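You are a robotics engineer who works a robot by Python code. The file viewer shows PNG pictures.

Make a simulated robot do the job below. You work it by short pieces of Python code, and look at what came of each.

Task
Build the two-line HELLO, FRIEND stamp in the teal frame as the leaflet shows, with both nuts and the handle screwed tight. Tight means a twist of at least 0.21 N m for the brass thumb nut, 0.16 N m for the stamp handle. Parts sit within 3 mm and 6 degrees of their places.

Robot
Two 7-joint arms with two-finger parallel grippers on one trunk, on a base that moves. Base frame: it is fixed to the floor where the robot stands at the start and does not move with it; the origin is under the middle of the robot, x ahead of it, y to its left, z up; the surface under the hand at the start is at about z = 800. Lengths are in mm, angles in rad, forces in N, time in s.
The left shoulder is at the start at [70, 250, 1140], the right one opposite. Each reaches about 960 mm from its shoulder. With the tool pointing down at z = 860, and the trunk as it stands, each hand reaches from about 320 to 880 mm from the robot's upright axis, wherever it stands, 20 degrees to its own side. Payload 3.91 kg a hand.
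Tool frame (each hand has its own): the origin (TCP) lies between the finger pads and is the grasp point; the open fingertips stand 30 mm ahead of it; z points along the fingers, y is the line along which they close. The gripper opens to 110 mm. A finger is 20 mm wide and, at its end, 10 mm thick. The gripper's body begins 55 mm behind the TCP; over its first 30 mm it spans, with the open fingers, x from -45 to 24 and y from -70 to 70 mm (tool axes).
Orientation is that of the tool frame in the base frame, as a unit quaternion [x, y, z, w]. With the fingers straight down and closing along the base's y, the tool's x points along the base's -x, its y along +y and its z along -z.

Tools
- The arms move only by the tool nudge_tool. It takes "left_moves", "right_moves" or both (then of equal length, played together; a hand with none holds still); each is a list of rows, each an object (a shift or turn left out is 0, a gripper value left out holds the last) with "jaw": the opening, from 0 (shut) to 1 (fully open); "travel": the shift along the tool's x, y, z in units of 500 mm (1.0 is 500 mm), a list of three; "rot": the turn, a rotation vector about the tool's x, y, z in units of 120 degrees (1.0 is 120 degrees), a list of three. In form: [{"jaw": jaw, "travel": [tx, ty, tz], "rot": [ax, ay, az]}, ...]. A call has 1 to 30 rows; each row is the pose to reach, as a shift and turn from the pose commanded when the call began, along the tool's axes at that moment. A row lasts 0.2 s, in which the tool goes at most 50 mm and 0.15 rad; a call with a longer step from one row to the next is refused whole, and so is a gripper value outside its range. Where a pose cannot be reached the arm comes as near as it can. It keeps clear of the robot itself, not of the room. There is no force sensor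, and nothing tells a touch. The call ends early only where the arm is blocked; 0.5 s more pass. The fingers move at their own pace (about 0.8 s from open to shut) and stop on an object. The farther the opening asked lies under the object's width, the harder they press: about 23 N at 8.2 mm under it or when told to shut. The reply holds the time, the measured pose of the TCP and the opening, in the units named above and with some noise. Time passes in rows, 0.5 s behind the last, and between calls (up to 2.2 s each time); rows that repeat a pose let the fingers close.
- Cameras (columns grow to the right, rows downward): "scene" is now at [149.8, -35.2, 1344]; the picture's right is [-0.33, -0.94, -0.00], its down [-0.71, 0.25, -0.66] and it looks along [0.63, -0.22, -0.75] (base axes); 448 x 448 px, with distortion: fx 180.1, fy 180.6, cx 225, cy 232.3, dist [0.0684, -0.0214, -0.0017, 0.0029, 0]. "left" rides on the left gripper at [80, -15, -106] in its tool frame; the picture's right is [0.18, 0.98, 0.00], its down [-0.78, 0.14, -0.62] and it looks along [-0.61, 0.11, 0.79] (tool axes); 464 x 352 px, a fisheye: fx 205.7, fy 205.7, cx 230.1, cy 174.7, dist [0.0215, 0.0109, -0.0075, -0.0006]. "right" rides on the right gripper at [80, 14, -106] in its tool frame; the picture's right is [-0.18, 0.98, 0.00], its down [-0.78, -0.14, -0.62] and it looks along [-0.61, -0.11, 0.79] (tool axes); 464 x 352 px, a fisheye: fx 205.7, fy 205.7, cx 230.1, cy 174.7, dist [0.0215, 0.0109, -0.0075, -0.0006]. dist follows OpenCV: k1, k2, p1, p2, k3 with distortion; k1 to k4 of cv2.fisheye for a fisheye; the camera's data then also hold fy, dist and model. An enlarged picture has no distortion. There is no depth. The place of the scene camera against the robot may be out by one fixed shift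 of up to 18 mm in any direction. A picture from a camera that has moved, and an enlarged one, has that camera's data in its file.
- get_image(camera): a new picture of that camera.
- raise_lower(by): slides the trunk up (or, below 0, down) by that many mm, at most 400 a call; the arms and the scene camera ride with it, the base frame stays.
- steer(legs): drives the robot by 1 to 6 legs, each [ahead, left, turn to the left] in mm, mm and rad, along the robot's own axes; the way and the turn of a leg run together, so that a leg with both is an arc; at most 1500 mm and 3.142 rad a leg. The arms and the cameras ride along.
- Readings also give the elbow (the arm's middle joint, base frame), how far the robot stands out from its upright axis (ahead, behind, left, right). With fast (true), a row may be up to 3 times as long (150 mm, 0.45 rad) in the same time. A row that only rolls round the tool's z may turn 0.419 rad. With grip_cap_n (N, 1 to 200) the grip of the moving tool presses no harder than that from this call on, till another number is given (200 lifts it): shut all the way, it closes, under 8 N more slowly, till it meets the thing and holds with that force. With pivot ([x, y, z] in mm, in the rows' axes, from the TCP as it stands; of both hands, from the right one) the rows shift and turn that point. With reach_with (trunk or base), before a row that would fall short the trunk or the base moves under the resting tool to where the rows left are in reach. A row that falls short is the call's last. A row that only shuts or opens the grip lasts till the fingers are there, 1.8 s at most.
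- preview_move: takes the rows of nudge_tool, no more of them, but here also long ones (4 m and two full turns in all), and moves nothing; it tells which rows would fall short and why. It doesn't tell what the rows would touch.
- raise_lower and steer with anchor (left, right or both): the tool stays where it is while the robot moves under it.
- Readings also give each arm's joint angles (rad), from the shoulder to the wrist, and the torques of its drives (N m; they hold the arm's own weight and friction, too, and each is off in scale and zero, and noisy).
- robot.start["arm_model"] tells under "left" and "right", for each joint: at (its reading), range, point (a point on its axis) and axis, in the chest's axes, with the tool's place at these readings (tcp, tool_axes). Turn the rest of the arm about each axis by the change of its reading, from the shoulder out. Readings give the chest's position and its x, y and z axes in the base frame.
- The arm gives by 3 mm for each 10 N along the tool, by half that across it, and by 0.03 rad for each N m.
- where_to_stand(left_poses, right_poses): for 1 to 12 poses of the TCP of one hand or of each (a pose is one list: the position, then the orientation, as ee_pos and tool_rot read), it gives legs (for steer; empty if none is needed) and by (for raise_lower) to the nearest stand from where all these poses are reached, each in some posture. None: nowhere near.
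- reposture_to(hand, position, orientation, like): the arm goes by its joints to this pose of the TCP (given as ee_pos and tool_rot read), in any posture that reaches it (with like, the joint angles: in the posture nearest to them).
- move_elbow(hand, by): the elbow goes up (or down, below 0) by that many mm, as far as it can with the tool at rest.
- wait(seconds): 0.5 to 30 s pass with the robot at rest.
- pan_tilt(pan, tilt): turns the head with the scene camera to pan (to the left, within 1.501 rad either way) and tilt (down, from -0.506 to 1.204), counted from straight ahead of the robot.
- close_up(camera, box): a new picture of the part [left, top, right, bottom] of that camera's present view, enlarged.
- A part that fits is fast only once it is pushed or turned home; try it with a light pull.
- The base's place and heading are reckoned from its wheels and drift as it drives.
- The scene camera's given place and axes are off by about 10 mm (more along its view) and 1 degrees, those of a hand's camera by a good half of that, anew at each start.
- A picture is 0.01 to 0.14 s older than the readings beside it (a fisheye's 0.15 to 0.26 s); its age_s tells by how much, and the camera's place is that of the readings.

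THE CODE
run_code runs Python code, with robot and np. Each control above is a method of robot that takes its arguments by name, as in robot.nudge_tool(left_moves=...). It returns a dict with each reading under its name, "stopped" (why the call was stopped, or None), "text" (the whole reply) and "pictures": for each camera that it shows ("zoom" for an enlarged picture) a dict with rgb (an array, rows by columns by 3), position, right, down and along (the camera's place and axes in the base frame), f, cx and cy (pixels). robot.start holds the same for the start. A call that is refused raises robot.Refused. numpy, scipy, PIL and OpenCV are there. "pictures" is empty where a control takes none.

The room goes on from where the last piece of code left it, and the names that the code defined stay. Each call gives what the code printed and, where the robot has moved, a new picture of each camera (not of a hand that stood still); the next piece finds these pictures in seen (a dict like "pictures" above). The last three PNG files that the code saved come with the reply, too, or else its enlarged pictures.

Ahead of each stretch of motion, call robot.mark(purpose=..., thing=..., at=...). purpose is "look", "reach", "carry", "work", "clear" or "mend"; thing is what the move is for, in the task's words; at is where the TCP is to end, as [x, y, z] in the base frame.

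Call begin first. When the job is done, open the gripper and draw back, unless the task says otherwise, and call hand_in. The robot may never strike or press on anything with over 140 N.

Request:
begin()

```text
The code runs in /workdir/runs/start0.
clock: 0.0
left_ee_pos: [611.9, 41.0, 1130.3]
left_tool_rot: [-0.001, 1.0, 0.001, -0.001]
left_opening: 109.8
left_joint angles: [1.614, 0.279, -1.141, 1.445, 1.555, -2.012, 1.171]
left_joint torques: [28.18, -1.56, 9.54, -0.18, -0.12, 0.26, 0.53]
left_elbow: [458.0, 343.4, 1164.0]
right_ee_pos: [405.8, -411.1, 1052.1]
right_tool_rot: [0.0, 1.0, -0.001, -0.001]
right_opening: 110.2
right_joint angles: [0.824, 1.337, -0.408, 2.21, -1.443, 2.007, -2.337]
right_joint torques: [10.48, 12.44, 8.0, -1.34, 0.04, -0.03, 0.03]
right_elbow: [155.0, -636.0, 1084.8]
trunk travel left (down, up): [-575.0, 365.0]
robot x, y, heading: [-1.4, -0.7, 0.001]
stands out: [664.0, 290.0, 424.0, 721.0]
chest position: [3.7, -1.4, 1139.8]
chest axes: [[1.0, 0.0, -0.0036], [0.0, 1.0, 0.0015], [0.0036, -0.0015, 1.0]]
head pan, tilt: [-0.337, 0.841]
at 0 s; pictures: scene, right, left
```

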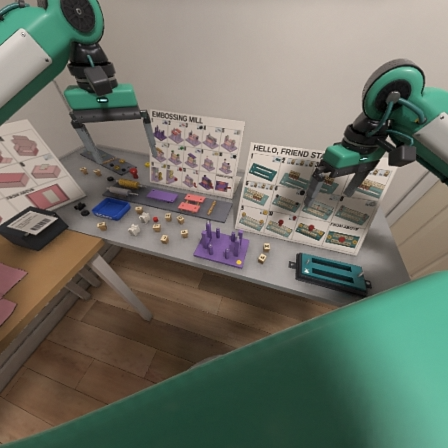

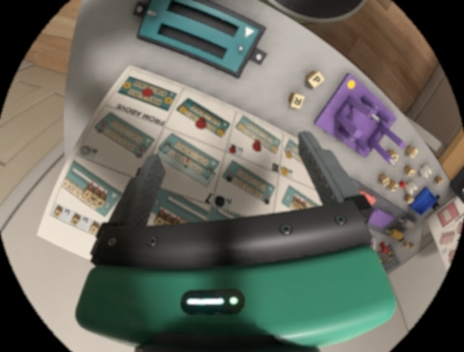

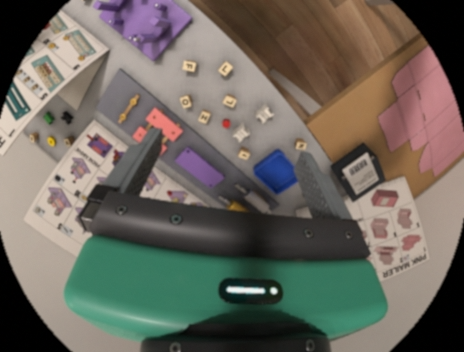

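```python
import numpy as np, cv2, os
from PIL import Image
print(robot.start.keys())
print(robot.start['text'])
print(robot.start['arm_model'])
for k,v in robot.start['pictures'].items():
    print(k,{a:b for a,b in v.items() if a!='rgb'})
def save(p,name,s=1):
    im=Image.fromarray(p['rgb'] if isinstance(p,dict) else p)
    if s!=1: im=im.resize((int(im.width*s),int(im.height*s)),Image.LANCZOS)
    im.save(name)
r=robot.close_up(camera='scene',box=[230,130,400,300])
print({a:b for a,b in r['pictures']['zoom'].items() if a!='rgb'}, r['pictures']['zoom']['rgb'].shape)
save(r['pictures']['zoom'],'z1.png')
r=robot.close_up(camera='scene',box=[70,140,230,300])
save(r['pictures']['zoom'],'z2.png')
print(os.getcwd())
```

```text
dict_keys(['stopped', 'text', 'clock', 'left_ee_pos', 'left_tool_rot', 'left_opening', 'left_joint angles', 'left_joint torques', 'left_elbow', 'right_ee_pos', 'right_tool_rot', 'right_opening', 'right_joint angles', 'right_joint torques', 'right_elbow', 'trunk travel left (down, up)', 'robot x, y, heading', 'stands out', 'chest position', 'chest axes', 'head pan, tilt', 'pictures', 'arm_model'])
clock: 0.0
left_ee_pos: [611.9, 41.0, 1130.3]
left_tool_rot: [-0.001, 1.0, 0.001, -0.001]
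left_opening: 109.8
left_joint angles: [1.614, 0.279, -1.141, 1.445, 1.555, -2.012, 1.171]
left_joint torques: [28.18, -1.56, 9.54, -0.18, -0.12, 0.26, 0.53]
left_elbow: [458.0, 343.4, 1164.0]
right_ee_pos: [405.8, -411.1, 1052.1]
right_tool_rot: [0.0, 1.0, -0.001, -0.001]
right_opening: 110.2
right_joint angles: [0.824, 1.337, -0.408, 2.21, -1.443, 2.007, -2.337]
right_joint torques: [10.48, 12.44, 8.0, -1.34, 0.04, -0.03, 0.03]
right_elbow: [155.0, -636.0, 1084.8]
trunk travel left (down, up): [-575.0, 365.0]
robot x, y, heading: [-1.4, -0.7, 0.001]
stands out: [664.0, 290.0, 424.0, 721.0]
chest position: [3.7, -1.4, 1139.8]
chest axes: [[1.0, 0.0, -0.0036], [0.0, 1.0, 0.0015], [0.0036, -0.0015, 1.0]]
head pan, tilt: [-0.337, 0.841]
{'left': {'at': [1.61495, 0.27978, -1.14232, 1.44461, 1.55561, -2.01202, 1.17112], 'range': [[-1.15192, 2.96706], [-0.40143, 2.56563], [-2.56563, 2.56563], [0.03491, 2.51327], [-2.86234, 2.86234], [-2.00713, 2.00713], [-3.00197, 3.00197]], 'point': [[65.9, 176.1, 0.3], [65.9, 251.7, 0.2], [181.1, 284.8, 5.7], [454.6, 344.6, 26.9], [514.5, 253.8, 77.7], [602.5, 44.5, 186.1], [602.8, 44.4, 131.1]], 'axis': [[0.0, -1.0, 0.0015], [-0.0477, 0.0015, 0.9989], [-0.96, -0.2761, -0.0454], [0.1579, -0.4007, -0.9025], [-0.35, 0.8319, -0.4306], [-0.9209, -0.3899, -0.0048], [-0.006, 0.0018, 1.0]], 'slides': [False, False, False, False, False, False, False], 'tcp': [603.7, 44.2, -3.9], 'tool_axes': [[-1.0, -0.0007, -0.006], [-0.0007, 1.0, -0.0018], [0.006, -0.0018, -1.0]]}, 'right': {'at': [0.82397, 1.33692, -0.40928, 2.20924, -1.44269, 2.00661, -2.337], 'range': [[-1.15192, 2.96706], [-0.40143, 2.56563], [-2.56563, 2.56563], [0.03491, 2.51327], [-2.86234, 2.86234], [-2.00713, 2.00713], [-3.00197, 3.00197]], 'point': [[65.9, -172.7, 0.8], [65.9, -248.3, 0.9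], [86.4, -365.1, -17.7], [152.3, -635.7, -52.9], [239.9, -572.7, -0.2], [397.3, -408.1, 106.6], [397.7, -408.2, 51.6]], 'axis': [[0.0, -1.0, 0.0015], [-0.6766, -0.0011, -0.7363], [0.1706, -0.973, -0.1554], [-0.3879, -0.2113, 0.8972], [0.6257, 0.6543, 0.4246], [-0.7208, 0.6931, -0.006], [0.0063, -0.0021, -1.0]], 'slides': [False, False, False, False, False, False, False], 'tcp': [398.5, -408.5, -83.4], 'tool_axes': [[-1.0, -0.0004, -0.0063], [-0.0004, 1.0, -0.0021], [0.0063, -0.0021, -1.0]]}}
scene {'position': array([ 149.8,  -35.2, 1344. ]), 'right': array([-3.304e-01, -9.438e-01, -2.000e-04]), 'down': array([-0.7062,  0.2474, -0.6634]), 'along': array([ 0.6262, -0.2191, -0.7483]), 'f': 180.1, 'cx': 225.0, 'cy': 232.3, 'fy': 180.6, 'dist': array([ 0.0684, -0.0214, -0.0017,  0.0029,  0.    ]), 'model': 'radial', 'age_s': 0.03}
right {'position': array([ 327.3, -397.4, 1158.4]), 'right': array([ 0.1775,  0.9842, -0.0012]), 'down': array([ 0.7766, -0.1393,  0.6144]), 'along': array([ 0.6045, -0.1101, -0.7889]), 'f': 205.7, 'cx': 230.1, 'cy': 174.7, 'fy': 205.7, 'dist': array([ 0.0215,  0.0109, -0.0075, -0.0006]), 'model': 'fisheye', 'age_s': 0.17}
left {'position': array([ 533.4,   27.3, 1239.1]), 'right': array([-0.1798,  0.9837,  0.0021]), 'down': array([0.7762, 0.1406, 0.6146]), 'along': array([ 0.6043,  0.1121, -0.7889]), 'f': 205.7, 'cx': 230.1, 'cy': 174.7, 'fy': 205.7, 'dist': array([ 0.0215,  0.0109, -0.0075, -0.0006]), 'model': 'fisheye', 'age_s': 0.226}
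{'position': array([ 149.8,  -35.2, 1344. ]), 'right': array([-3.304e-01, -9.438e-01, -2.000e-04]), 'down': array([-0.7062,  0.2474, -0.6634]), 'along': array([ 0.6262, -0.2191, -0.7483]), 'f': 483.7, 'cx': -5.9, 'cy': 267.9, 'age_s': 0.03} (448, 448, 3)
/workdir/runs/start0
at 0 s; pictures: z1.png, z2.png
```

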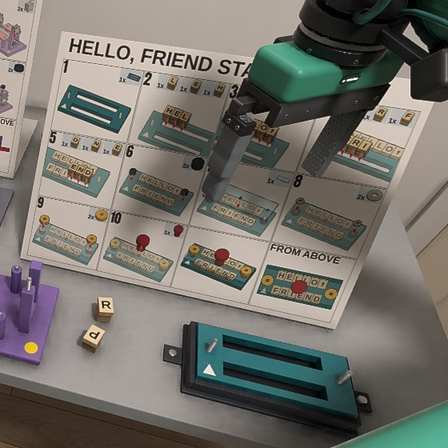

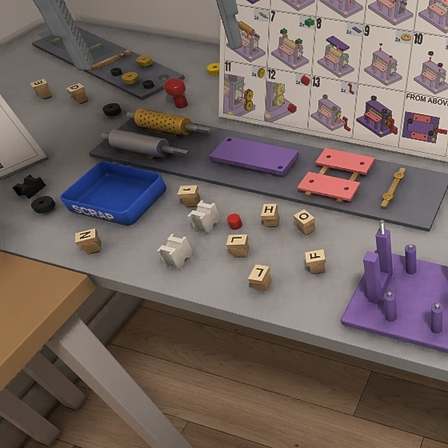

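```python
def zoom(cam,box,name=None,s=2):
    r=robot.close_up(camera=cam,box=box)
    p=r['pictures']['zoom']
    if name: save(p,name,s)
    return p
zoom('scene',[240,140,315,215],'z1.png')
zoom('scene',[235,185,310,260],'z2.png')
zoom('scene',[300,185,375,260],'z3.png')
```

```text
at 0 s; pictures: z1.png, z2.png, z3.png
```

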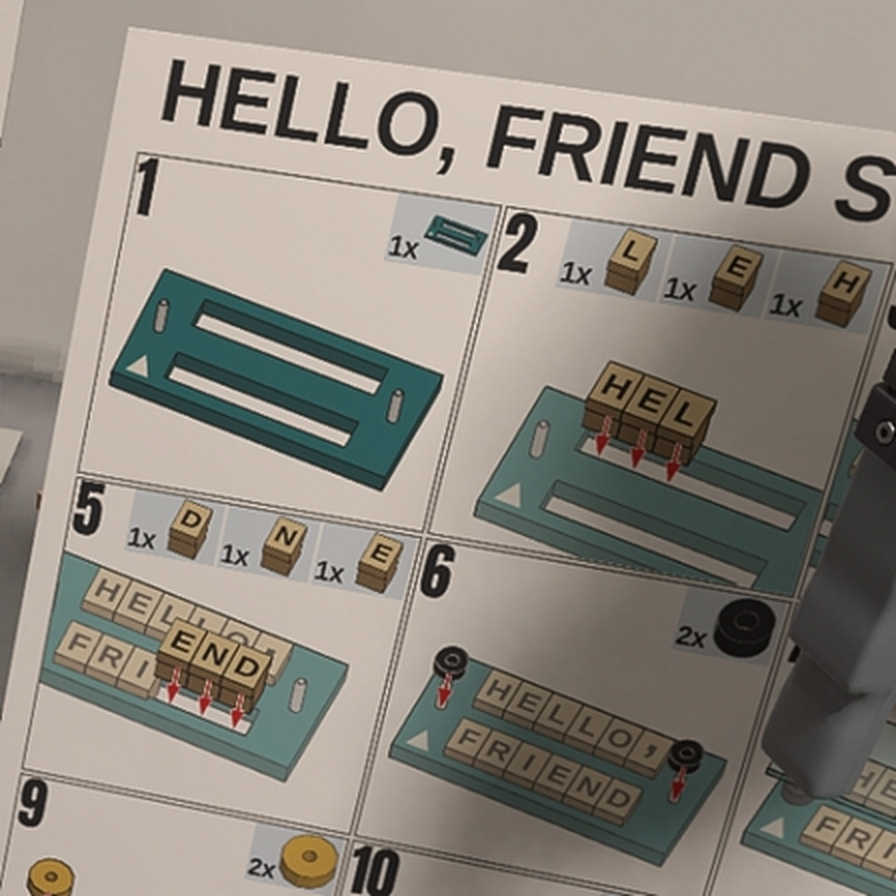

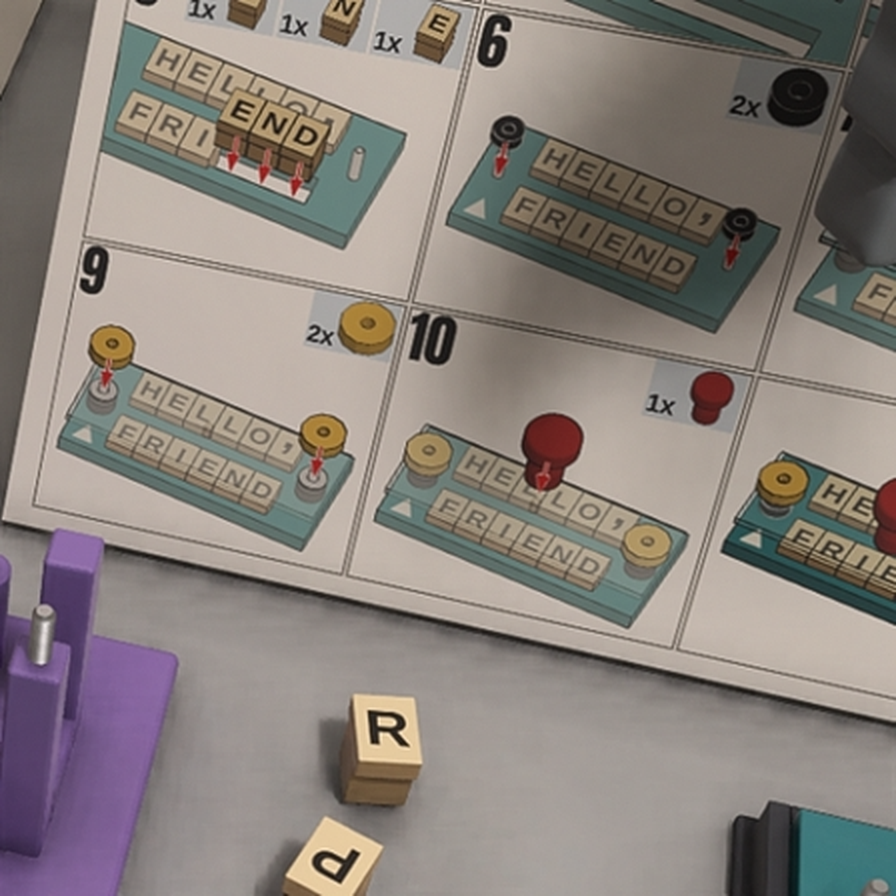

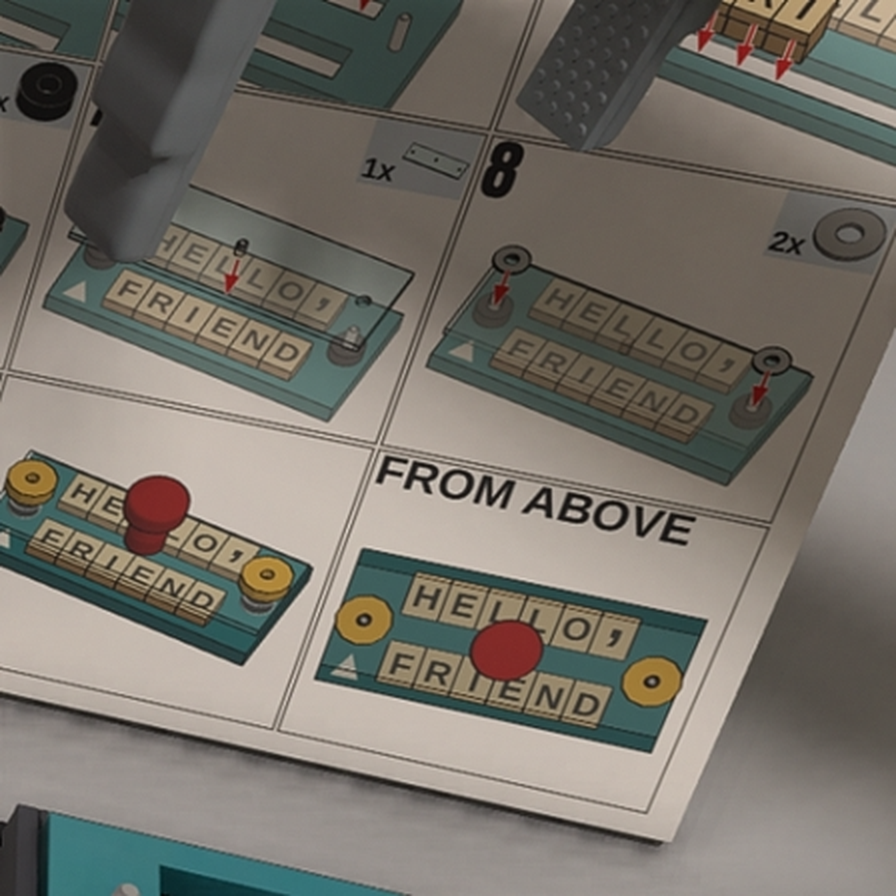

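```python
zoom('scene',[285,240,375,330],'z1.png')
zoom('scene',[120,195,195,270],'z2.png')
zoom('scene',[70,135,145,210],'z3.png')
```

```text
at 0 s; pictures: z1.png, z2.png, z3.png
```

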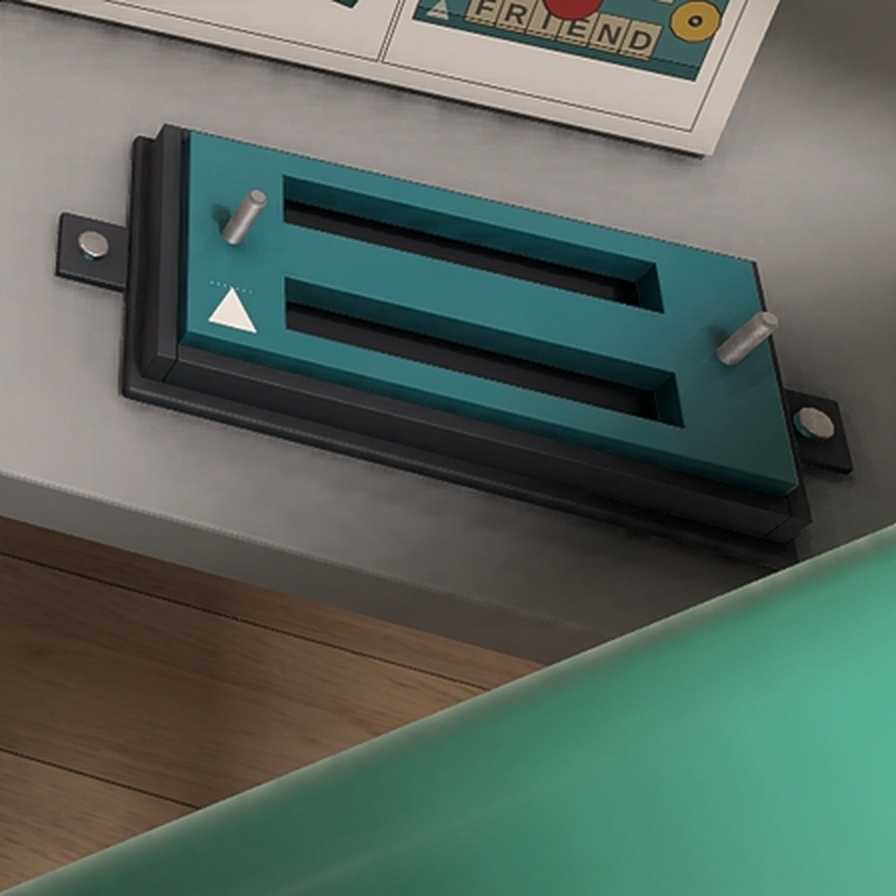

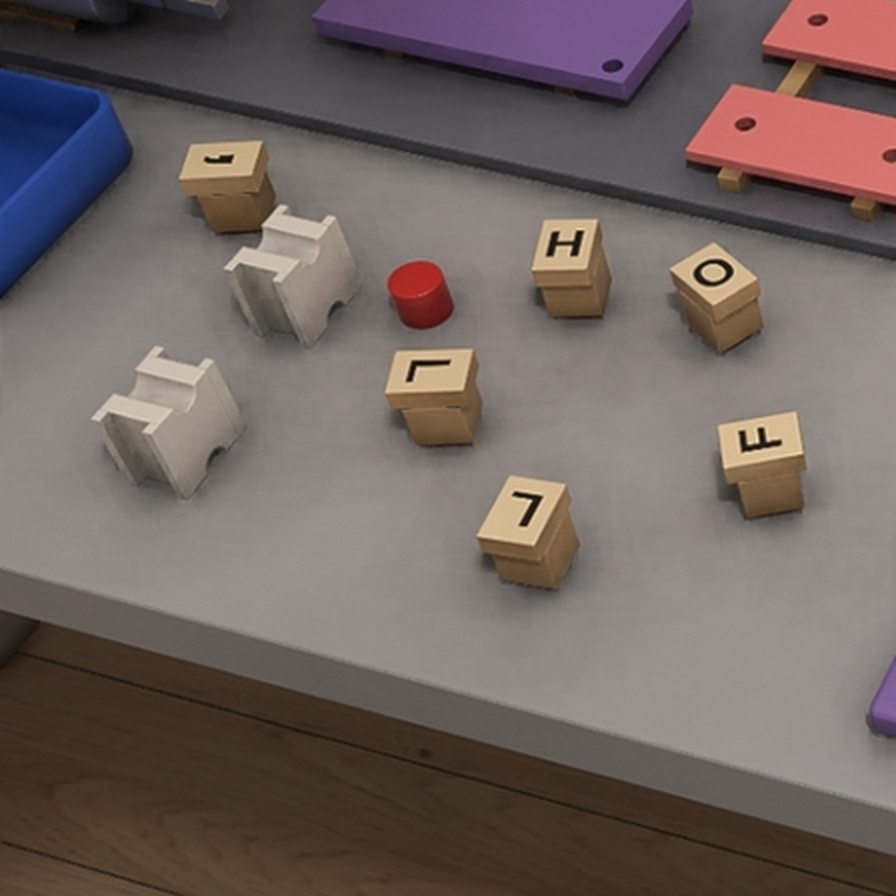

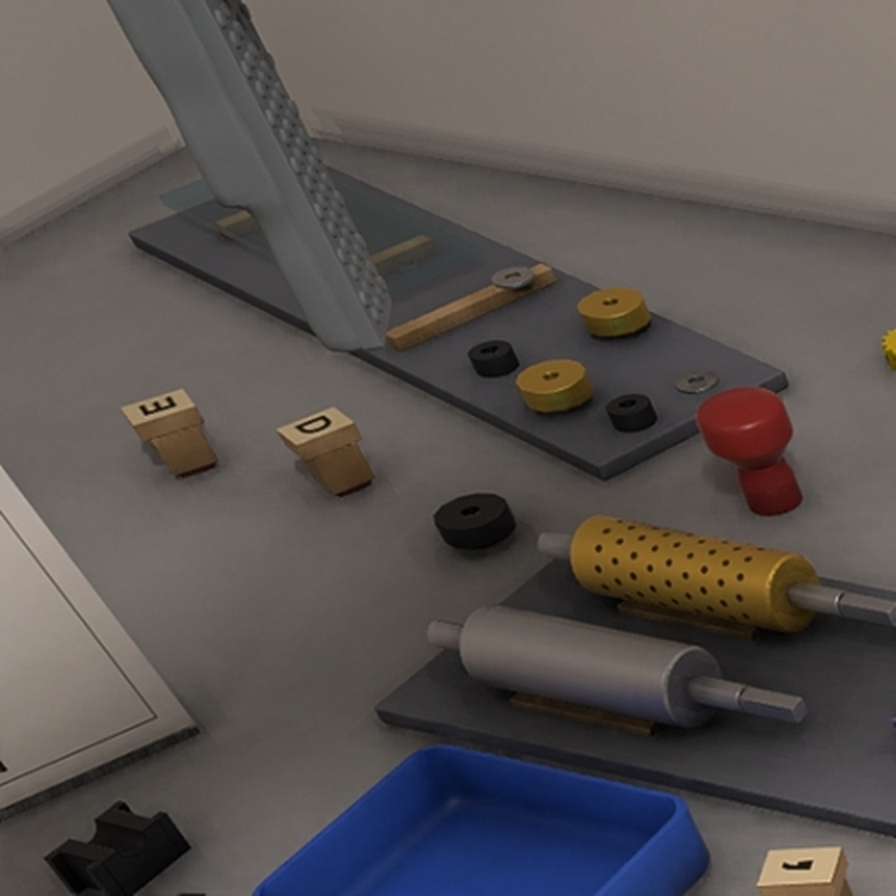

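```python
zoom('left',[160,40,320,200],'z1.png')
zoom('right',[120,0,280,130],'z2.png')
zoom('right',[30,80,250,250],'z3.png')
```

```text
at 0 s; pictures: z1.png, z2.png, z3.png
```

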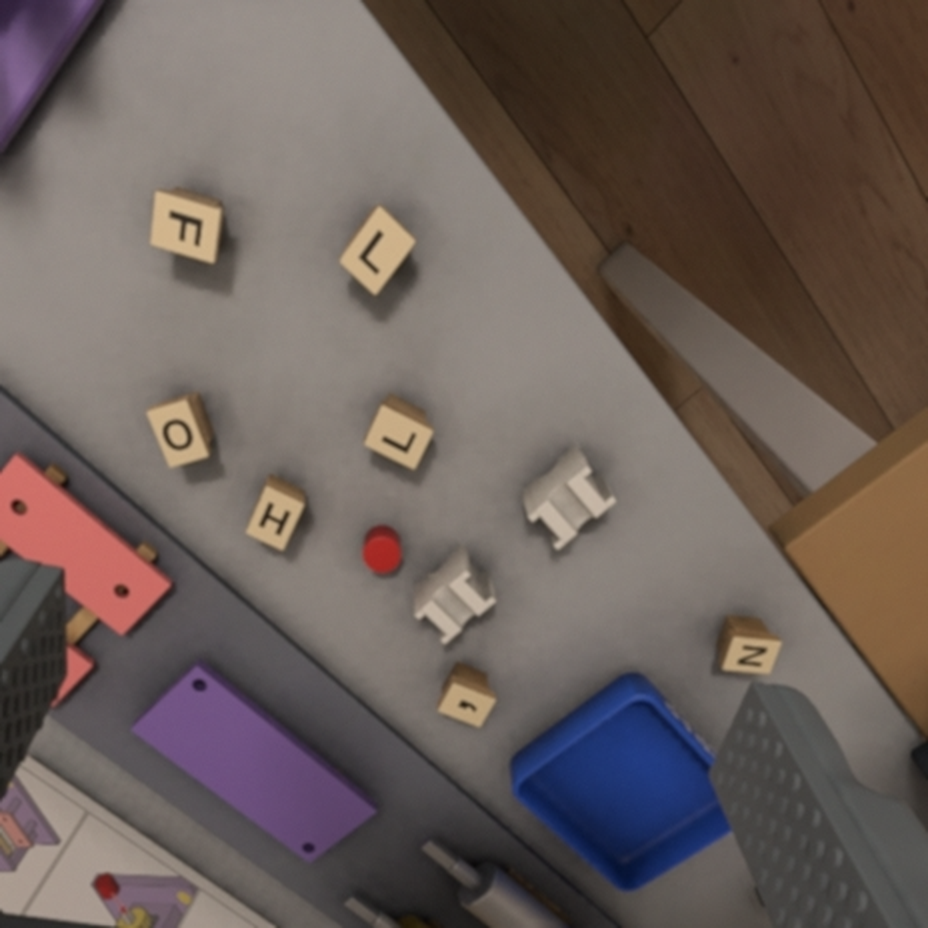

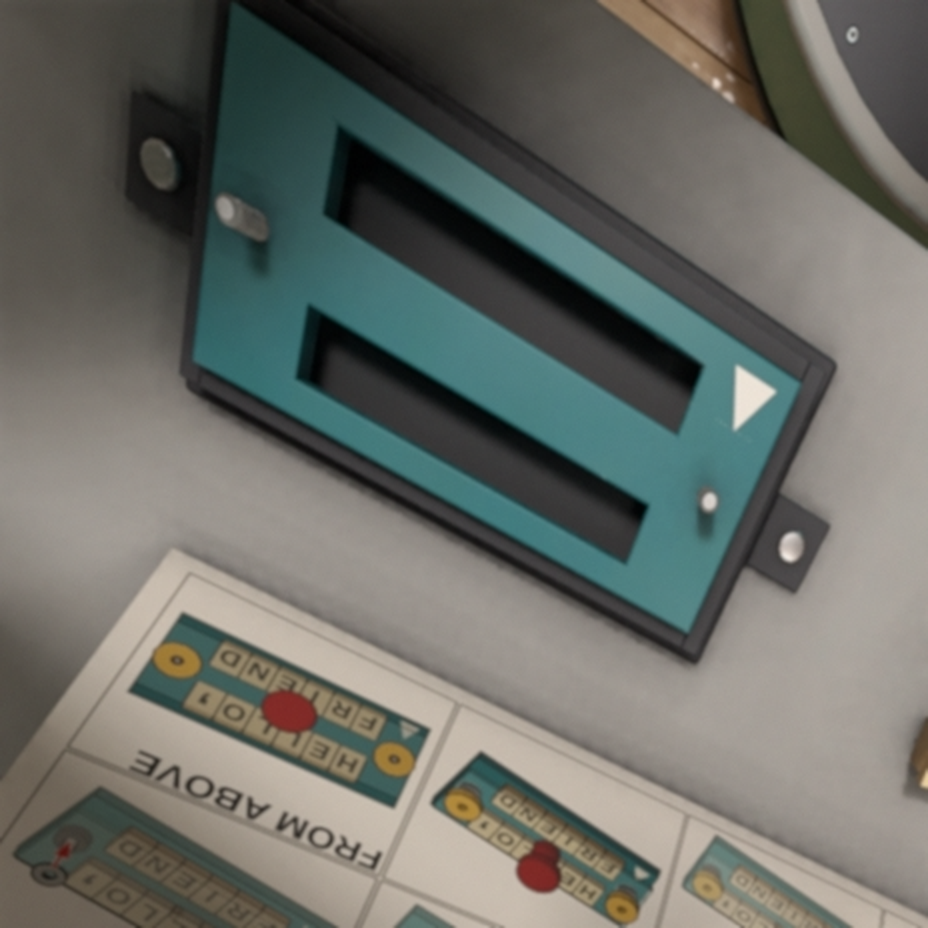

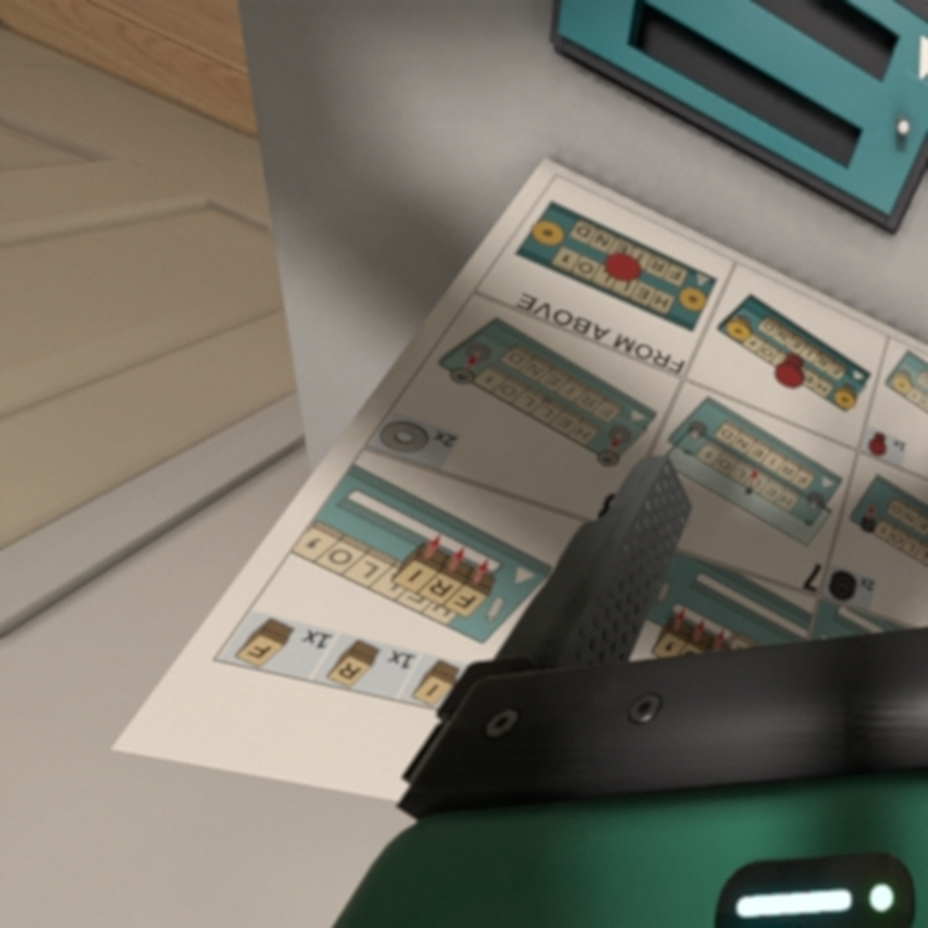

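```python
zoom('scene',[0,110,130,240],'z1.png')
zoom('scene',[120,140,195,215],'z2.png')
zoom('left',[0,60,130,190],'z3.png')
```

```text
at 0 s; pictures: z1.png, z2.png, z3.png
```

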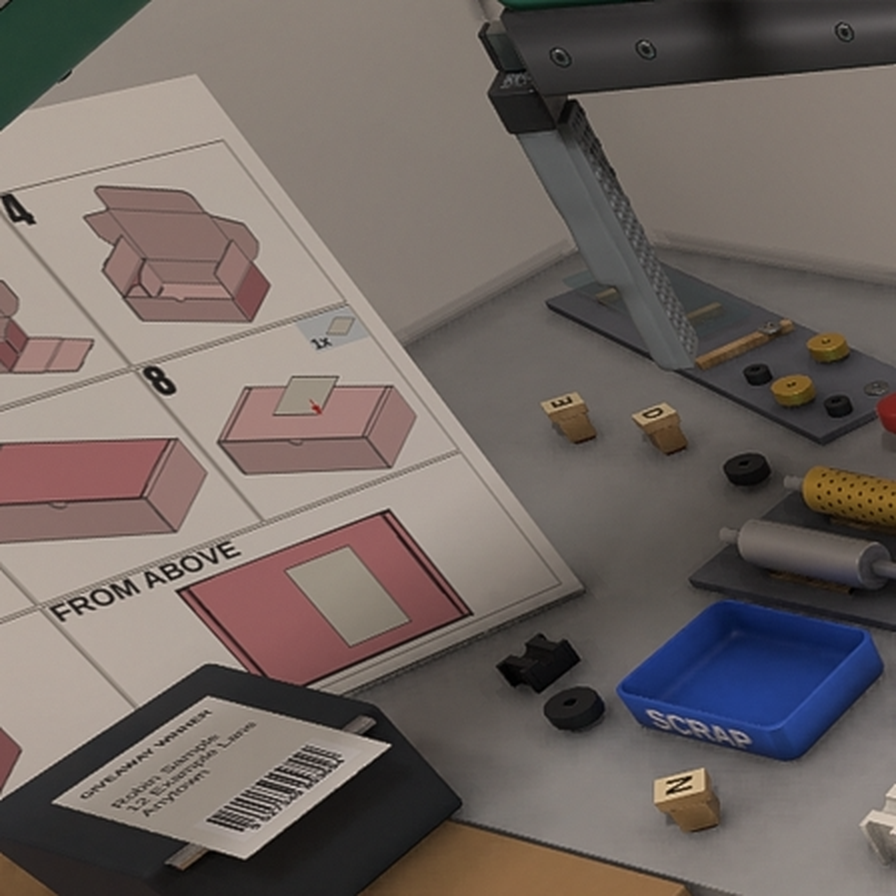

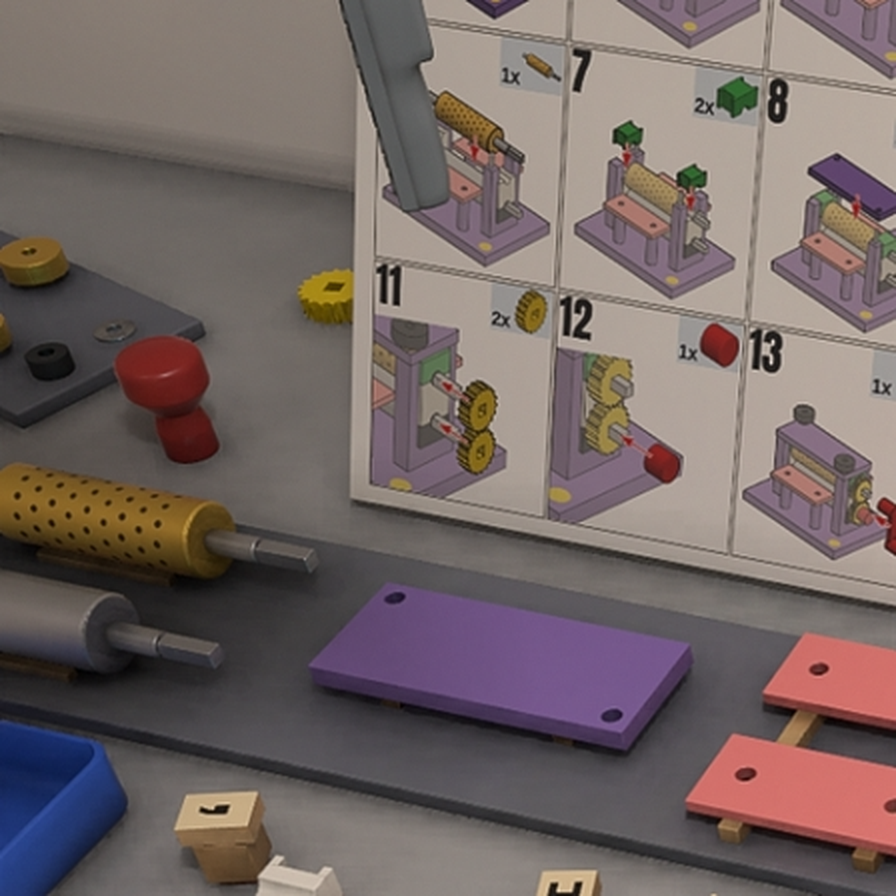

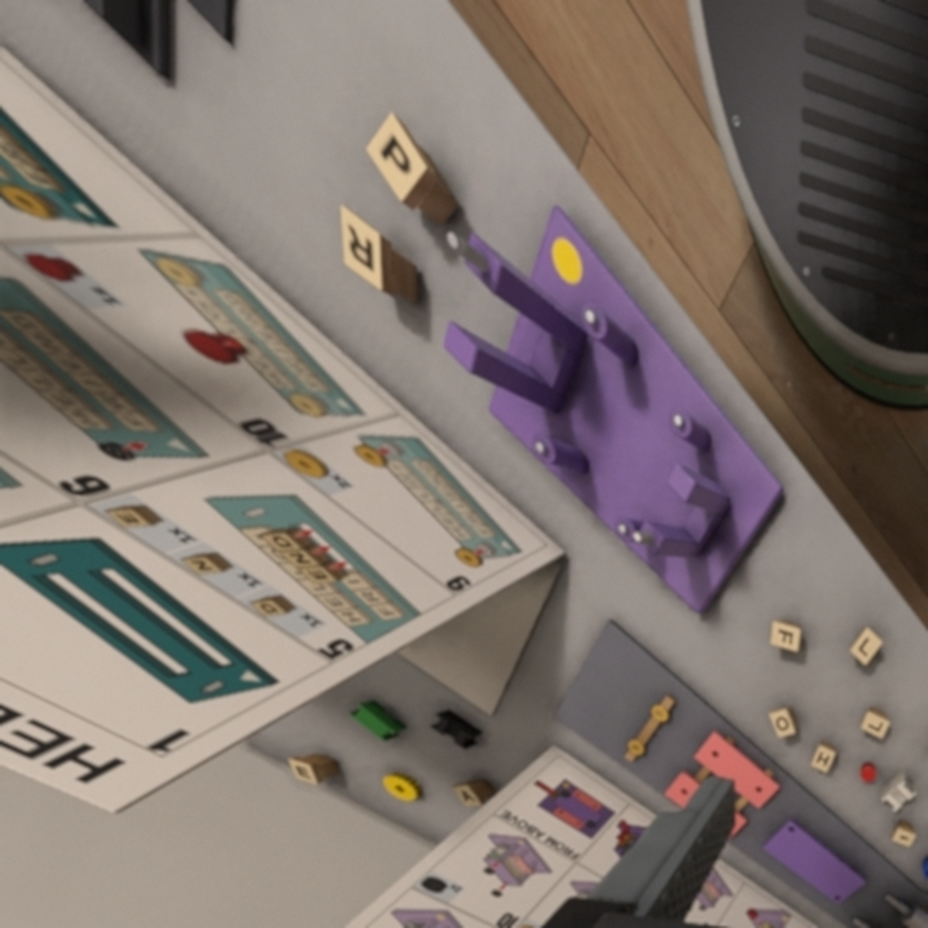

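```python
from scipy.spatial.transform import Rotation as Rot
def ray(p,u,v):
    m=p.get('model',None)
    fy=p.get('fy',p['f'])
    K=np.array([[p['f'],0,p['cx']],[0,fy,p['cy']],[0,0,1.]])
    pt=np.array([[[u,v]]],float)
    if m=='fisheye':
        xd=(u-p['cx'])/p['f']; yd=(v-p['cy'])/fy
        td=np.hypot(xd,yd); k=p['dist']; t=td
        for _ in range(30):
            t=t-(t*(1+k[0]*t**2+k[1]*t**4+k[2]*t**6+k[3]*t**8)-td)/(1+3*k[0]*t**2+5*k[1]*t**4+7*k[2]*t**6+9*k[3]*t**8)
        s=np.sin(t)/max(td,1e-12)
        c=np.array([xd*s,yd*s,np.cos(t)])
    elif m=='radial':
        x,y=cv2.undistortPointsIter(pt,K,p['dist'],None,None,(3,100,1e-9))[0,0]; c=np.array([x,y,1.])
    else:
        c=np.array([(u-p['cx'])/p['f'],(v-p['cy'])/fy,1.])
    d=c[0]*p['right']+c[1]*p['down']+c[2]*p['along']
    return np.array(p['position'],float),d/np.linalg.norm(d)
def onz(p,u,v,z):
    o,d=ray(p,u,v); return o+d*(z-o[2])/d[2]
def proj(p,X):
    X=np.atleast_2d(np.array(X,float))-p['position']
    c=np.stack([X@p['right'],X@p['down'],X@p['along']],1)
    m=p.get('model',None); fy=p.get('fy',p['f'])
    if m=='fisheye':
        r=np.hypot(c[:,0],c[:,1]); t=np.arctan2(r,c[:,2]); k=p['dist']
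        td=t*(1+k[0]*t**2+k[1]*t**4+k[2]*t**6+k[3]*t**8)
        x=c[:,0]/np.maximum(r,1e-12)*td; y=c[:,1]/np.maximum(r,1e-12)*td
    else:
        x=c[:,0]/c[:,2]; y=c[:,1]/c[:,2]
        if m=='radial':
            k1,k2,p1,p2,k3=p['dist']; r2=x*x+y*y; g=1+k1*r2+k2*r2**2+k3*r2**3
            x,y=x*g+2*p1*x*y+p2*(r2+2*x*x), y*g+p1*(r2+2*y*y)+2*p2*x*y
    return np.stack([x*p['f']+p['cx'],y*fy+p['cy']],1)
def tri(rays):
    A=np.zeros((3,3));b=np.zeros(3)
    for o,d in rays:
        M=np.eye(3)-np.outer(d,d);A+=M;b+=M@o
    X=np.linalg.solve(A,b)
    return X,[np.linalg.norm(np.cross(X-o,d)) for o,d in rays]
np.set_printoptions(precision=2,suppress=True,linewidth=150)
S0=robot.start['pictures']
p=zoom('left',[20,95,90,165],'z1.png')
print({a:b for a,b in p.items() if a!='rgb'},p['rgb'].shape)
p2=zoom('right',[330,120,464,270],'z2.png')
# orthographic map
def ortho(p,z,xr,yr,res=1.0):
    xs=np.arange(xr[1],xr[0],-res); ys=np.arange(yr[1],yr[0],-res)
    X,Y=np.meshgrid(xs,ys,indexing='ij')
    P=np.stack([X.ravel(),Y.ravel(),np.full(X.size,z)],1)
    uv=proj(p,P).astype(np.float32)
    return cv2.remap(p['rgb'],uv[:,0].reshape(X.shape),uv[:,1].reshape(X.shape),cv2.INTER_CUBIC)
a=ortho(S0['scene'],800,(0,1400),(-800,800),1.5)
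save(a,'z3.png')
```

```text
{'position': array([ 533.4,   27.3, 1239.1]), 'right': array([-0.18,  0.98,  0.  ]), 'down': array([0.78, 0.14, 0.61]), 'along': array([ 0.6 ,  0.11, -0.79]), 'f': 523.3, 'cx': 881.7, 'cy': 413.7, 'age_s': 0.226} (464, 464, 3)
at 0 s; pictures: z1.png, z2.png, z3.png
```

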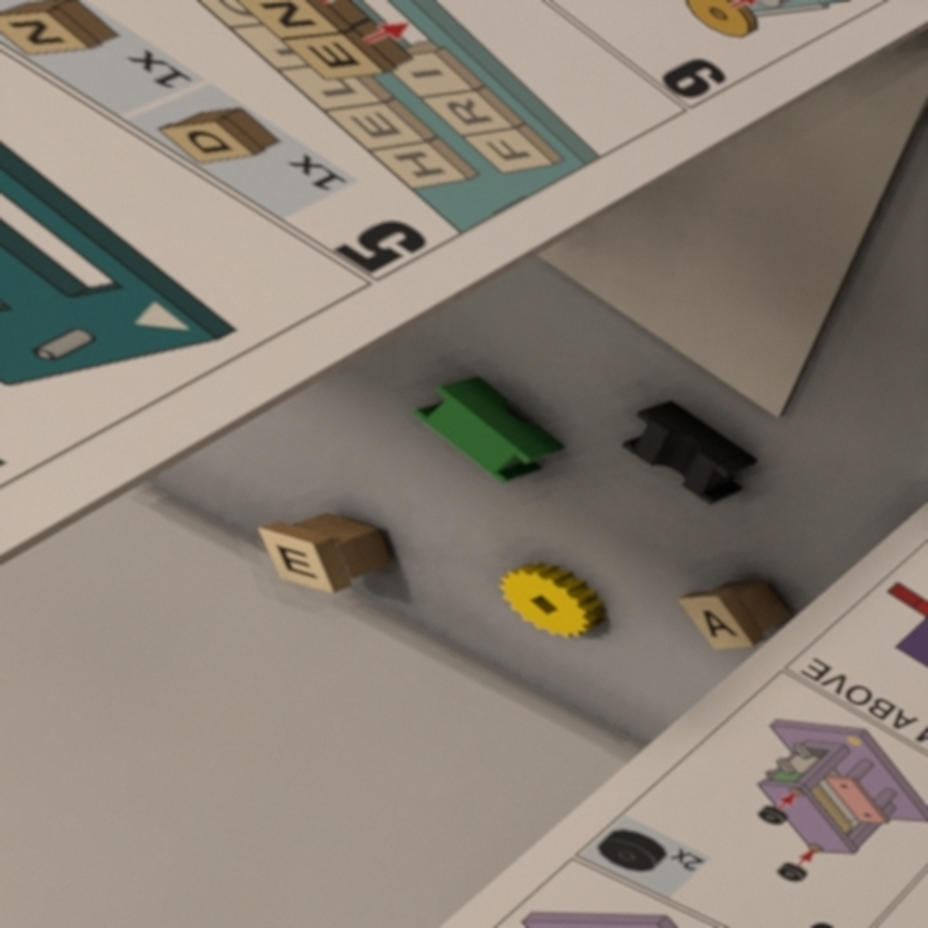

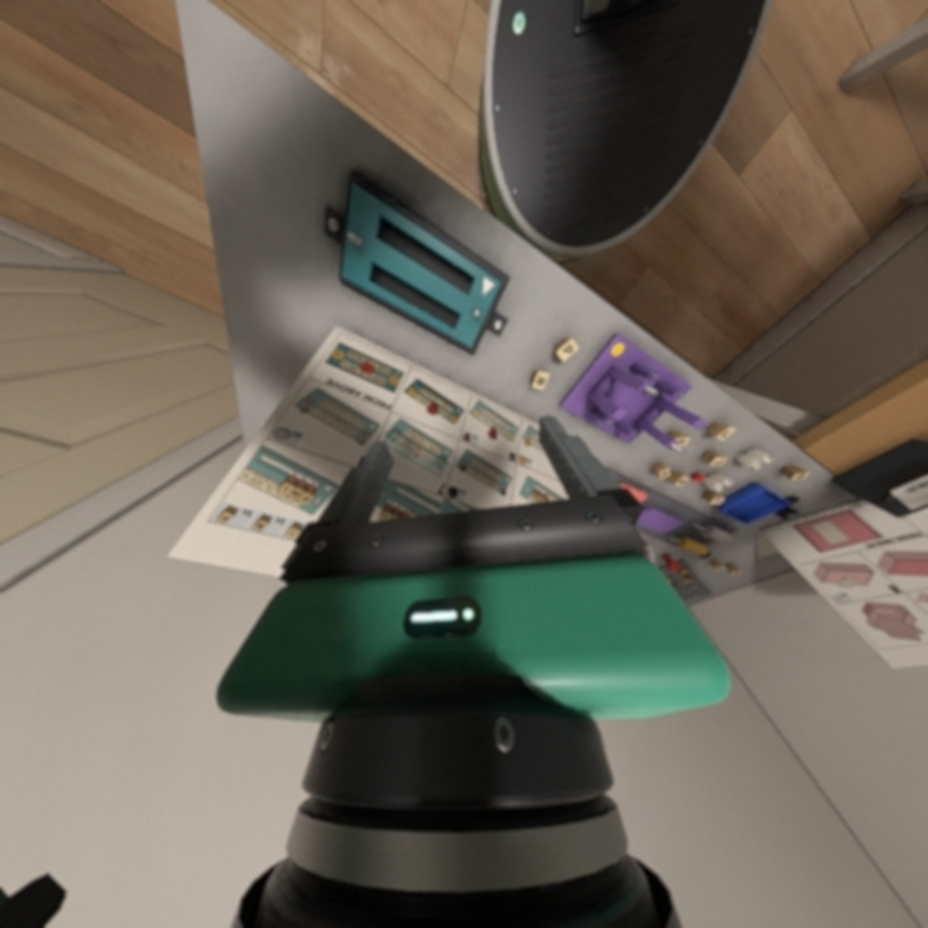

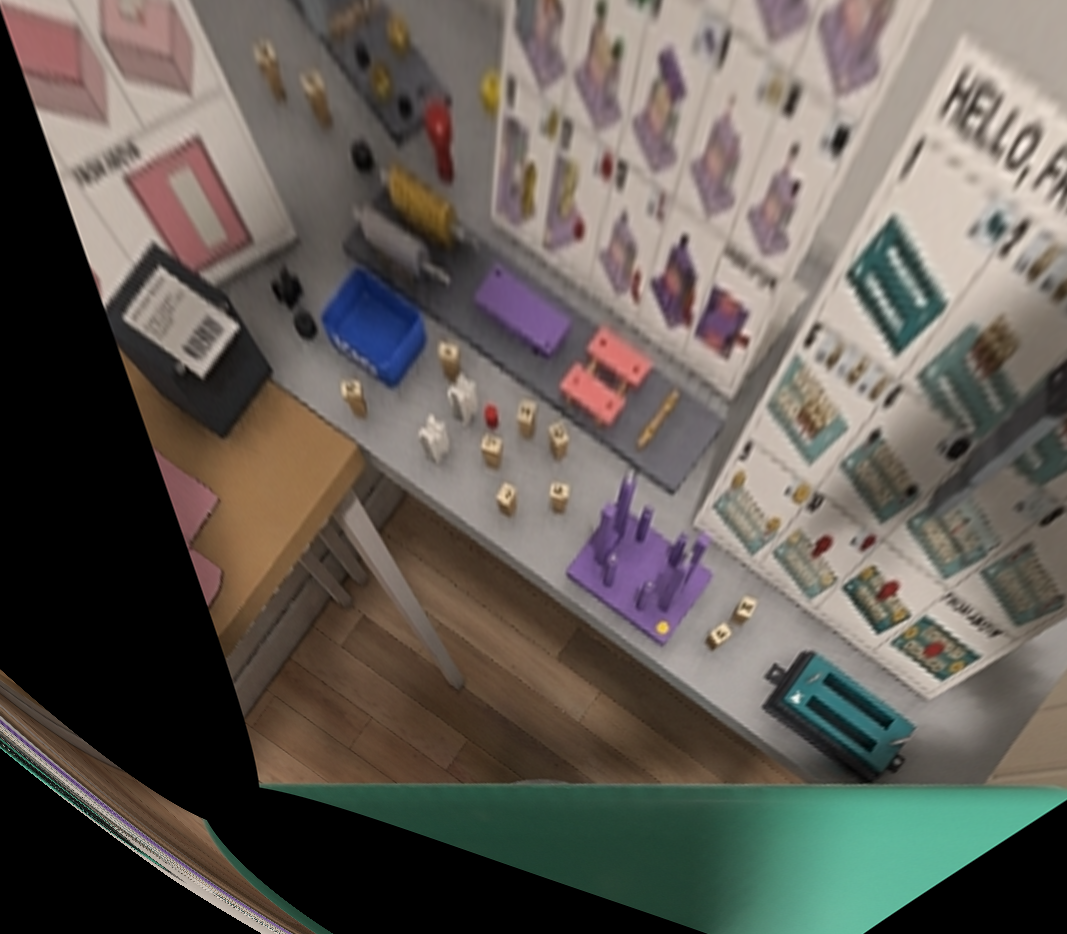

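```python
pE=onz(p,292/2,560/2,828);print('E2',pE, 'A',onz(p,718/2,620/2,828))
robot.mark(purpose='look',thing='letter blocks and the far parts',at=[611.9,41.0,1130.3])
r=robot.pan_tilt(pan=0.55,tilt=0.65)
print(r['text'])
g=robot.get_image(camera='scene');S1=g['pictures']['scene']
print({a:b for a,b in S1.items() if a!='rgb'})
save(S1,'z1.png',2)
```

```text
E2 [ 818.81 -538.87  828.  ] A [ 817.17 -377.29  828.  ]
clock: 1.6
left_ee_pos: [612.0, 40.6, 1130.5]
left_tool_rot: [-0.001, 1.0, 0.001, -0.001]
left_opening: 109.8
left_joint angles: [1.616, 0.278, -1.143, 1.443, 1.555, -2.012, 1.171]
left_joint torques: [27.96, -1.65, 10.5, -0.24, -0.09, 0.04, 0.35]
left_elbow: [459.7, 342.7, 1166.5]
right_ee_pos: [405.7, -411.1, 1052.0]
right_tool_rot: [0.0, 1.0, 0.0, -0.001]
right_opening: 110.2
right_joint angles: [0.824, 1.337, -0.408, 2.208, -1.442, 2.005, -2.337]
right_joint torques: [10.58, 12.3, 8.05, -1.33, 0.1, -0.03, 0.03]
right_elbow: [155.0, -636.0, 1084.8]
trunk travel left (down, up): [-575.0, 365.0]
robot x, y, heading: [-1.4, -0.7, 0.001]
stands out: [665.0, 290.0, 423.0, 721.0]
chest position: [3.7, -1.3, 1139.8]
chest axes: [[1.0, 0.0, -0.0036], [0.0, 1.0, 0.0014], [0.0036, -0.0014, 1.0]]
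head pan, tilt: [0.55, 0.649]
{'position': array([ 151.4,   57.1, 1364.8]), 'right': array([ 0.52, -0.85, -0.  ]), 'down': array([-0.52, -0.31, -0.8 ]), 'along': array([ 0.68,  0.42, -0.61]), 'f': 180.1, 'cx': 225.0, 'cy': 232.3, 'fy': 180.6, 'dist': array([ 0.07, -0.02, -0.  ,  0.  ,  0.  ]), 'model': 'radial', 'age_s': 0.048}
at 2 s; pictures: scene, z1.png
```

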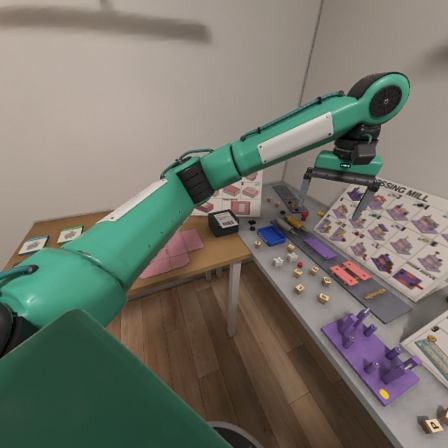

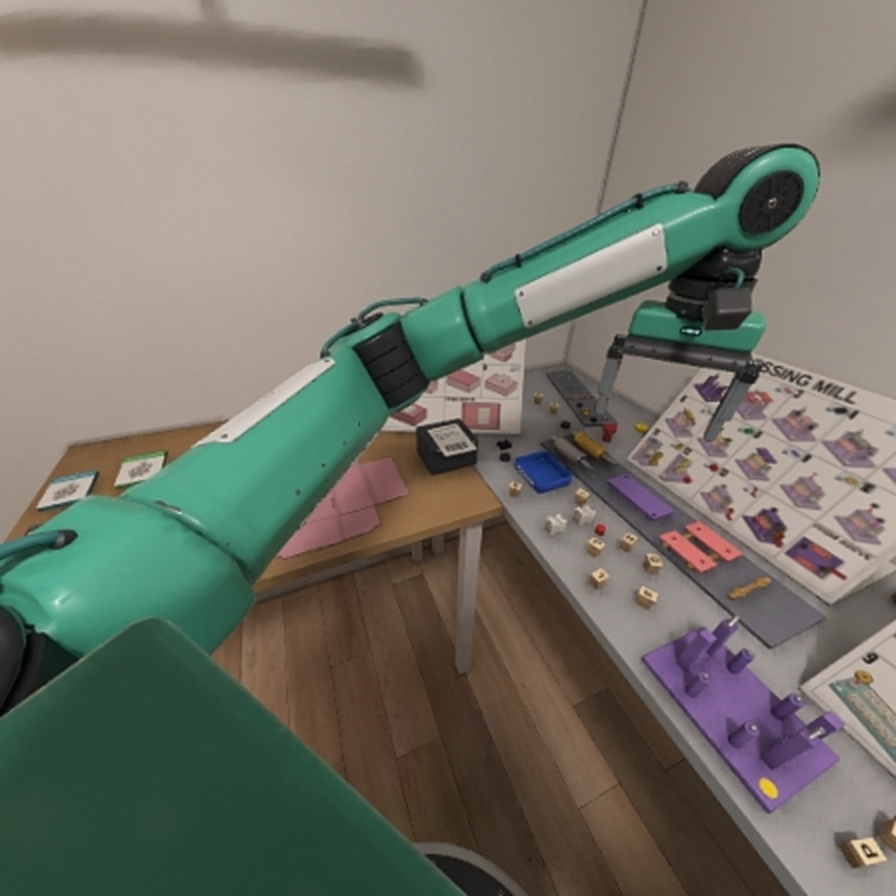

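```python
pA=zoom('scene',[255,165,330,240],'z1.png')
pB=zoom('scene',[0,200,110,310],'z2.png')
pC=zoom('scene',[180,190,290,300],'z3.png')
```

```text
at 2 s; pictures: z1.png, z2.png, z3.png
```

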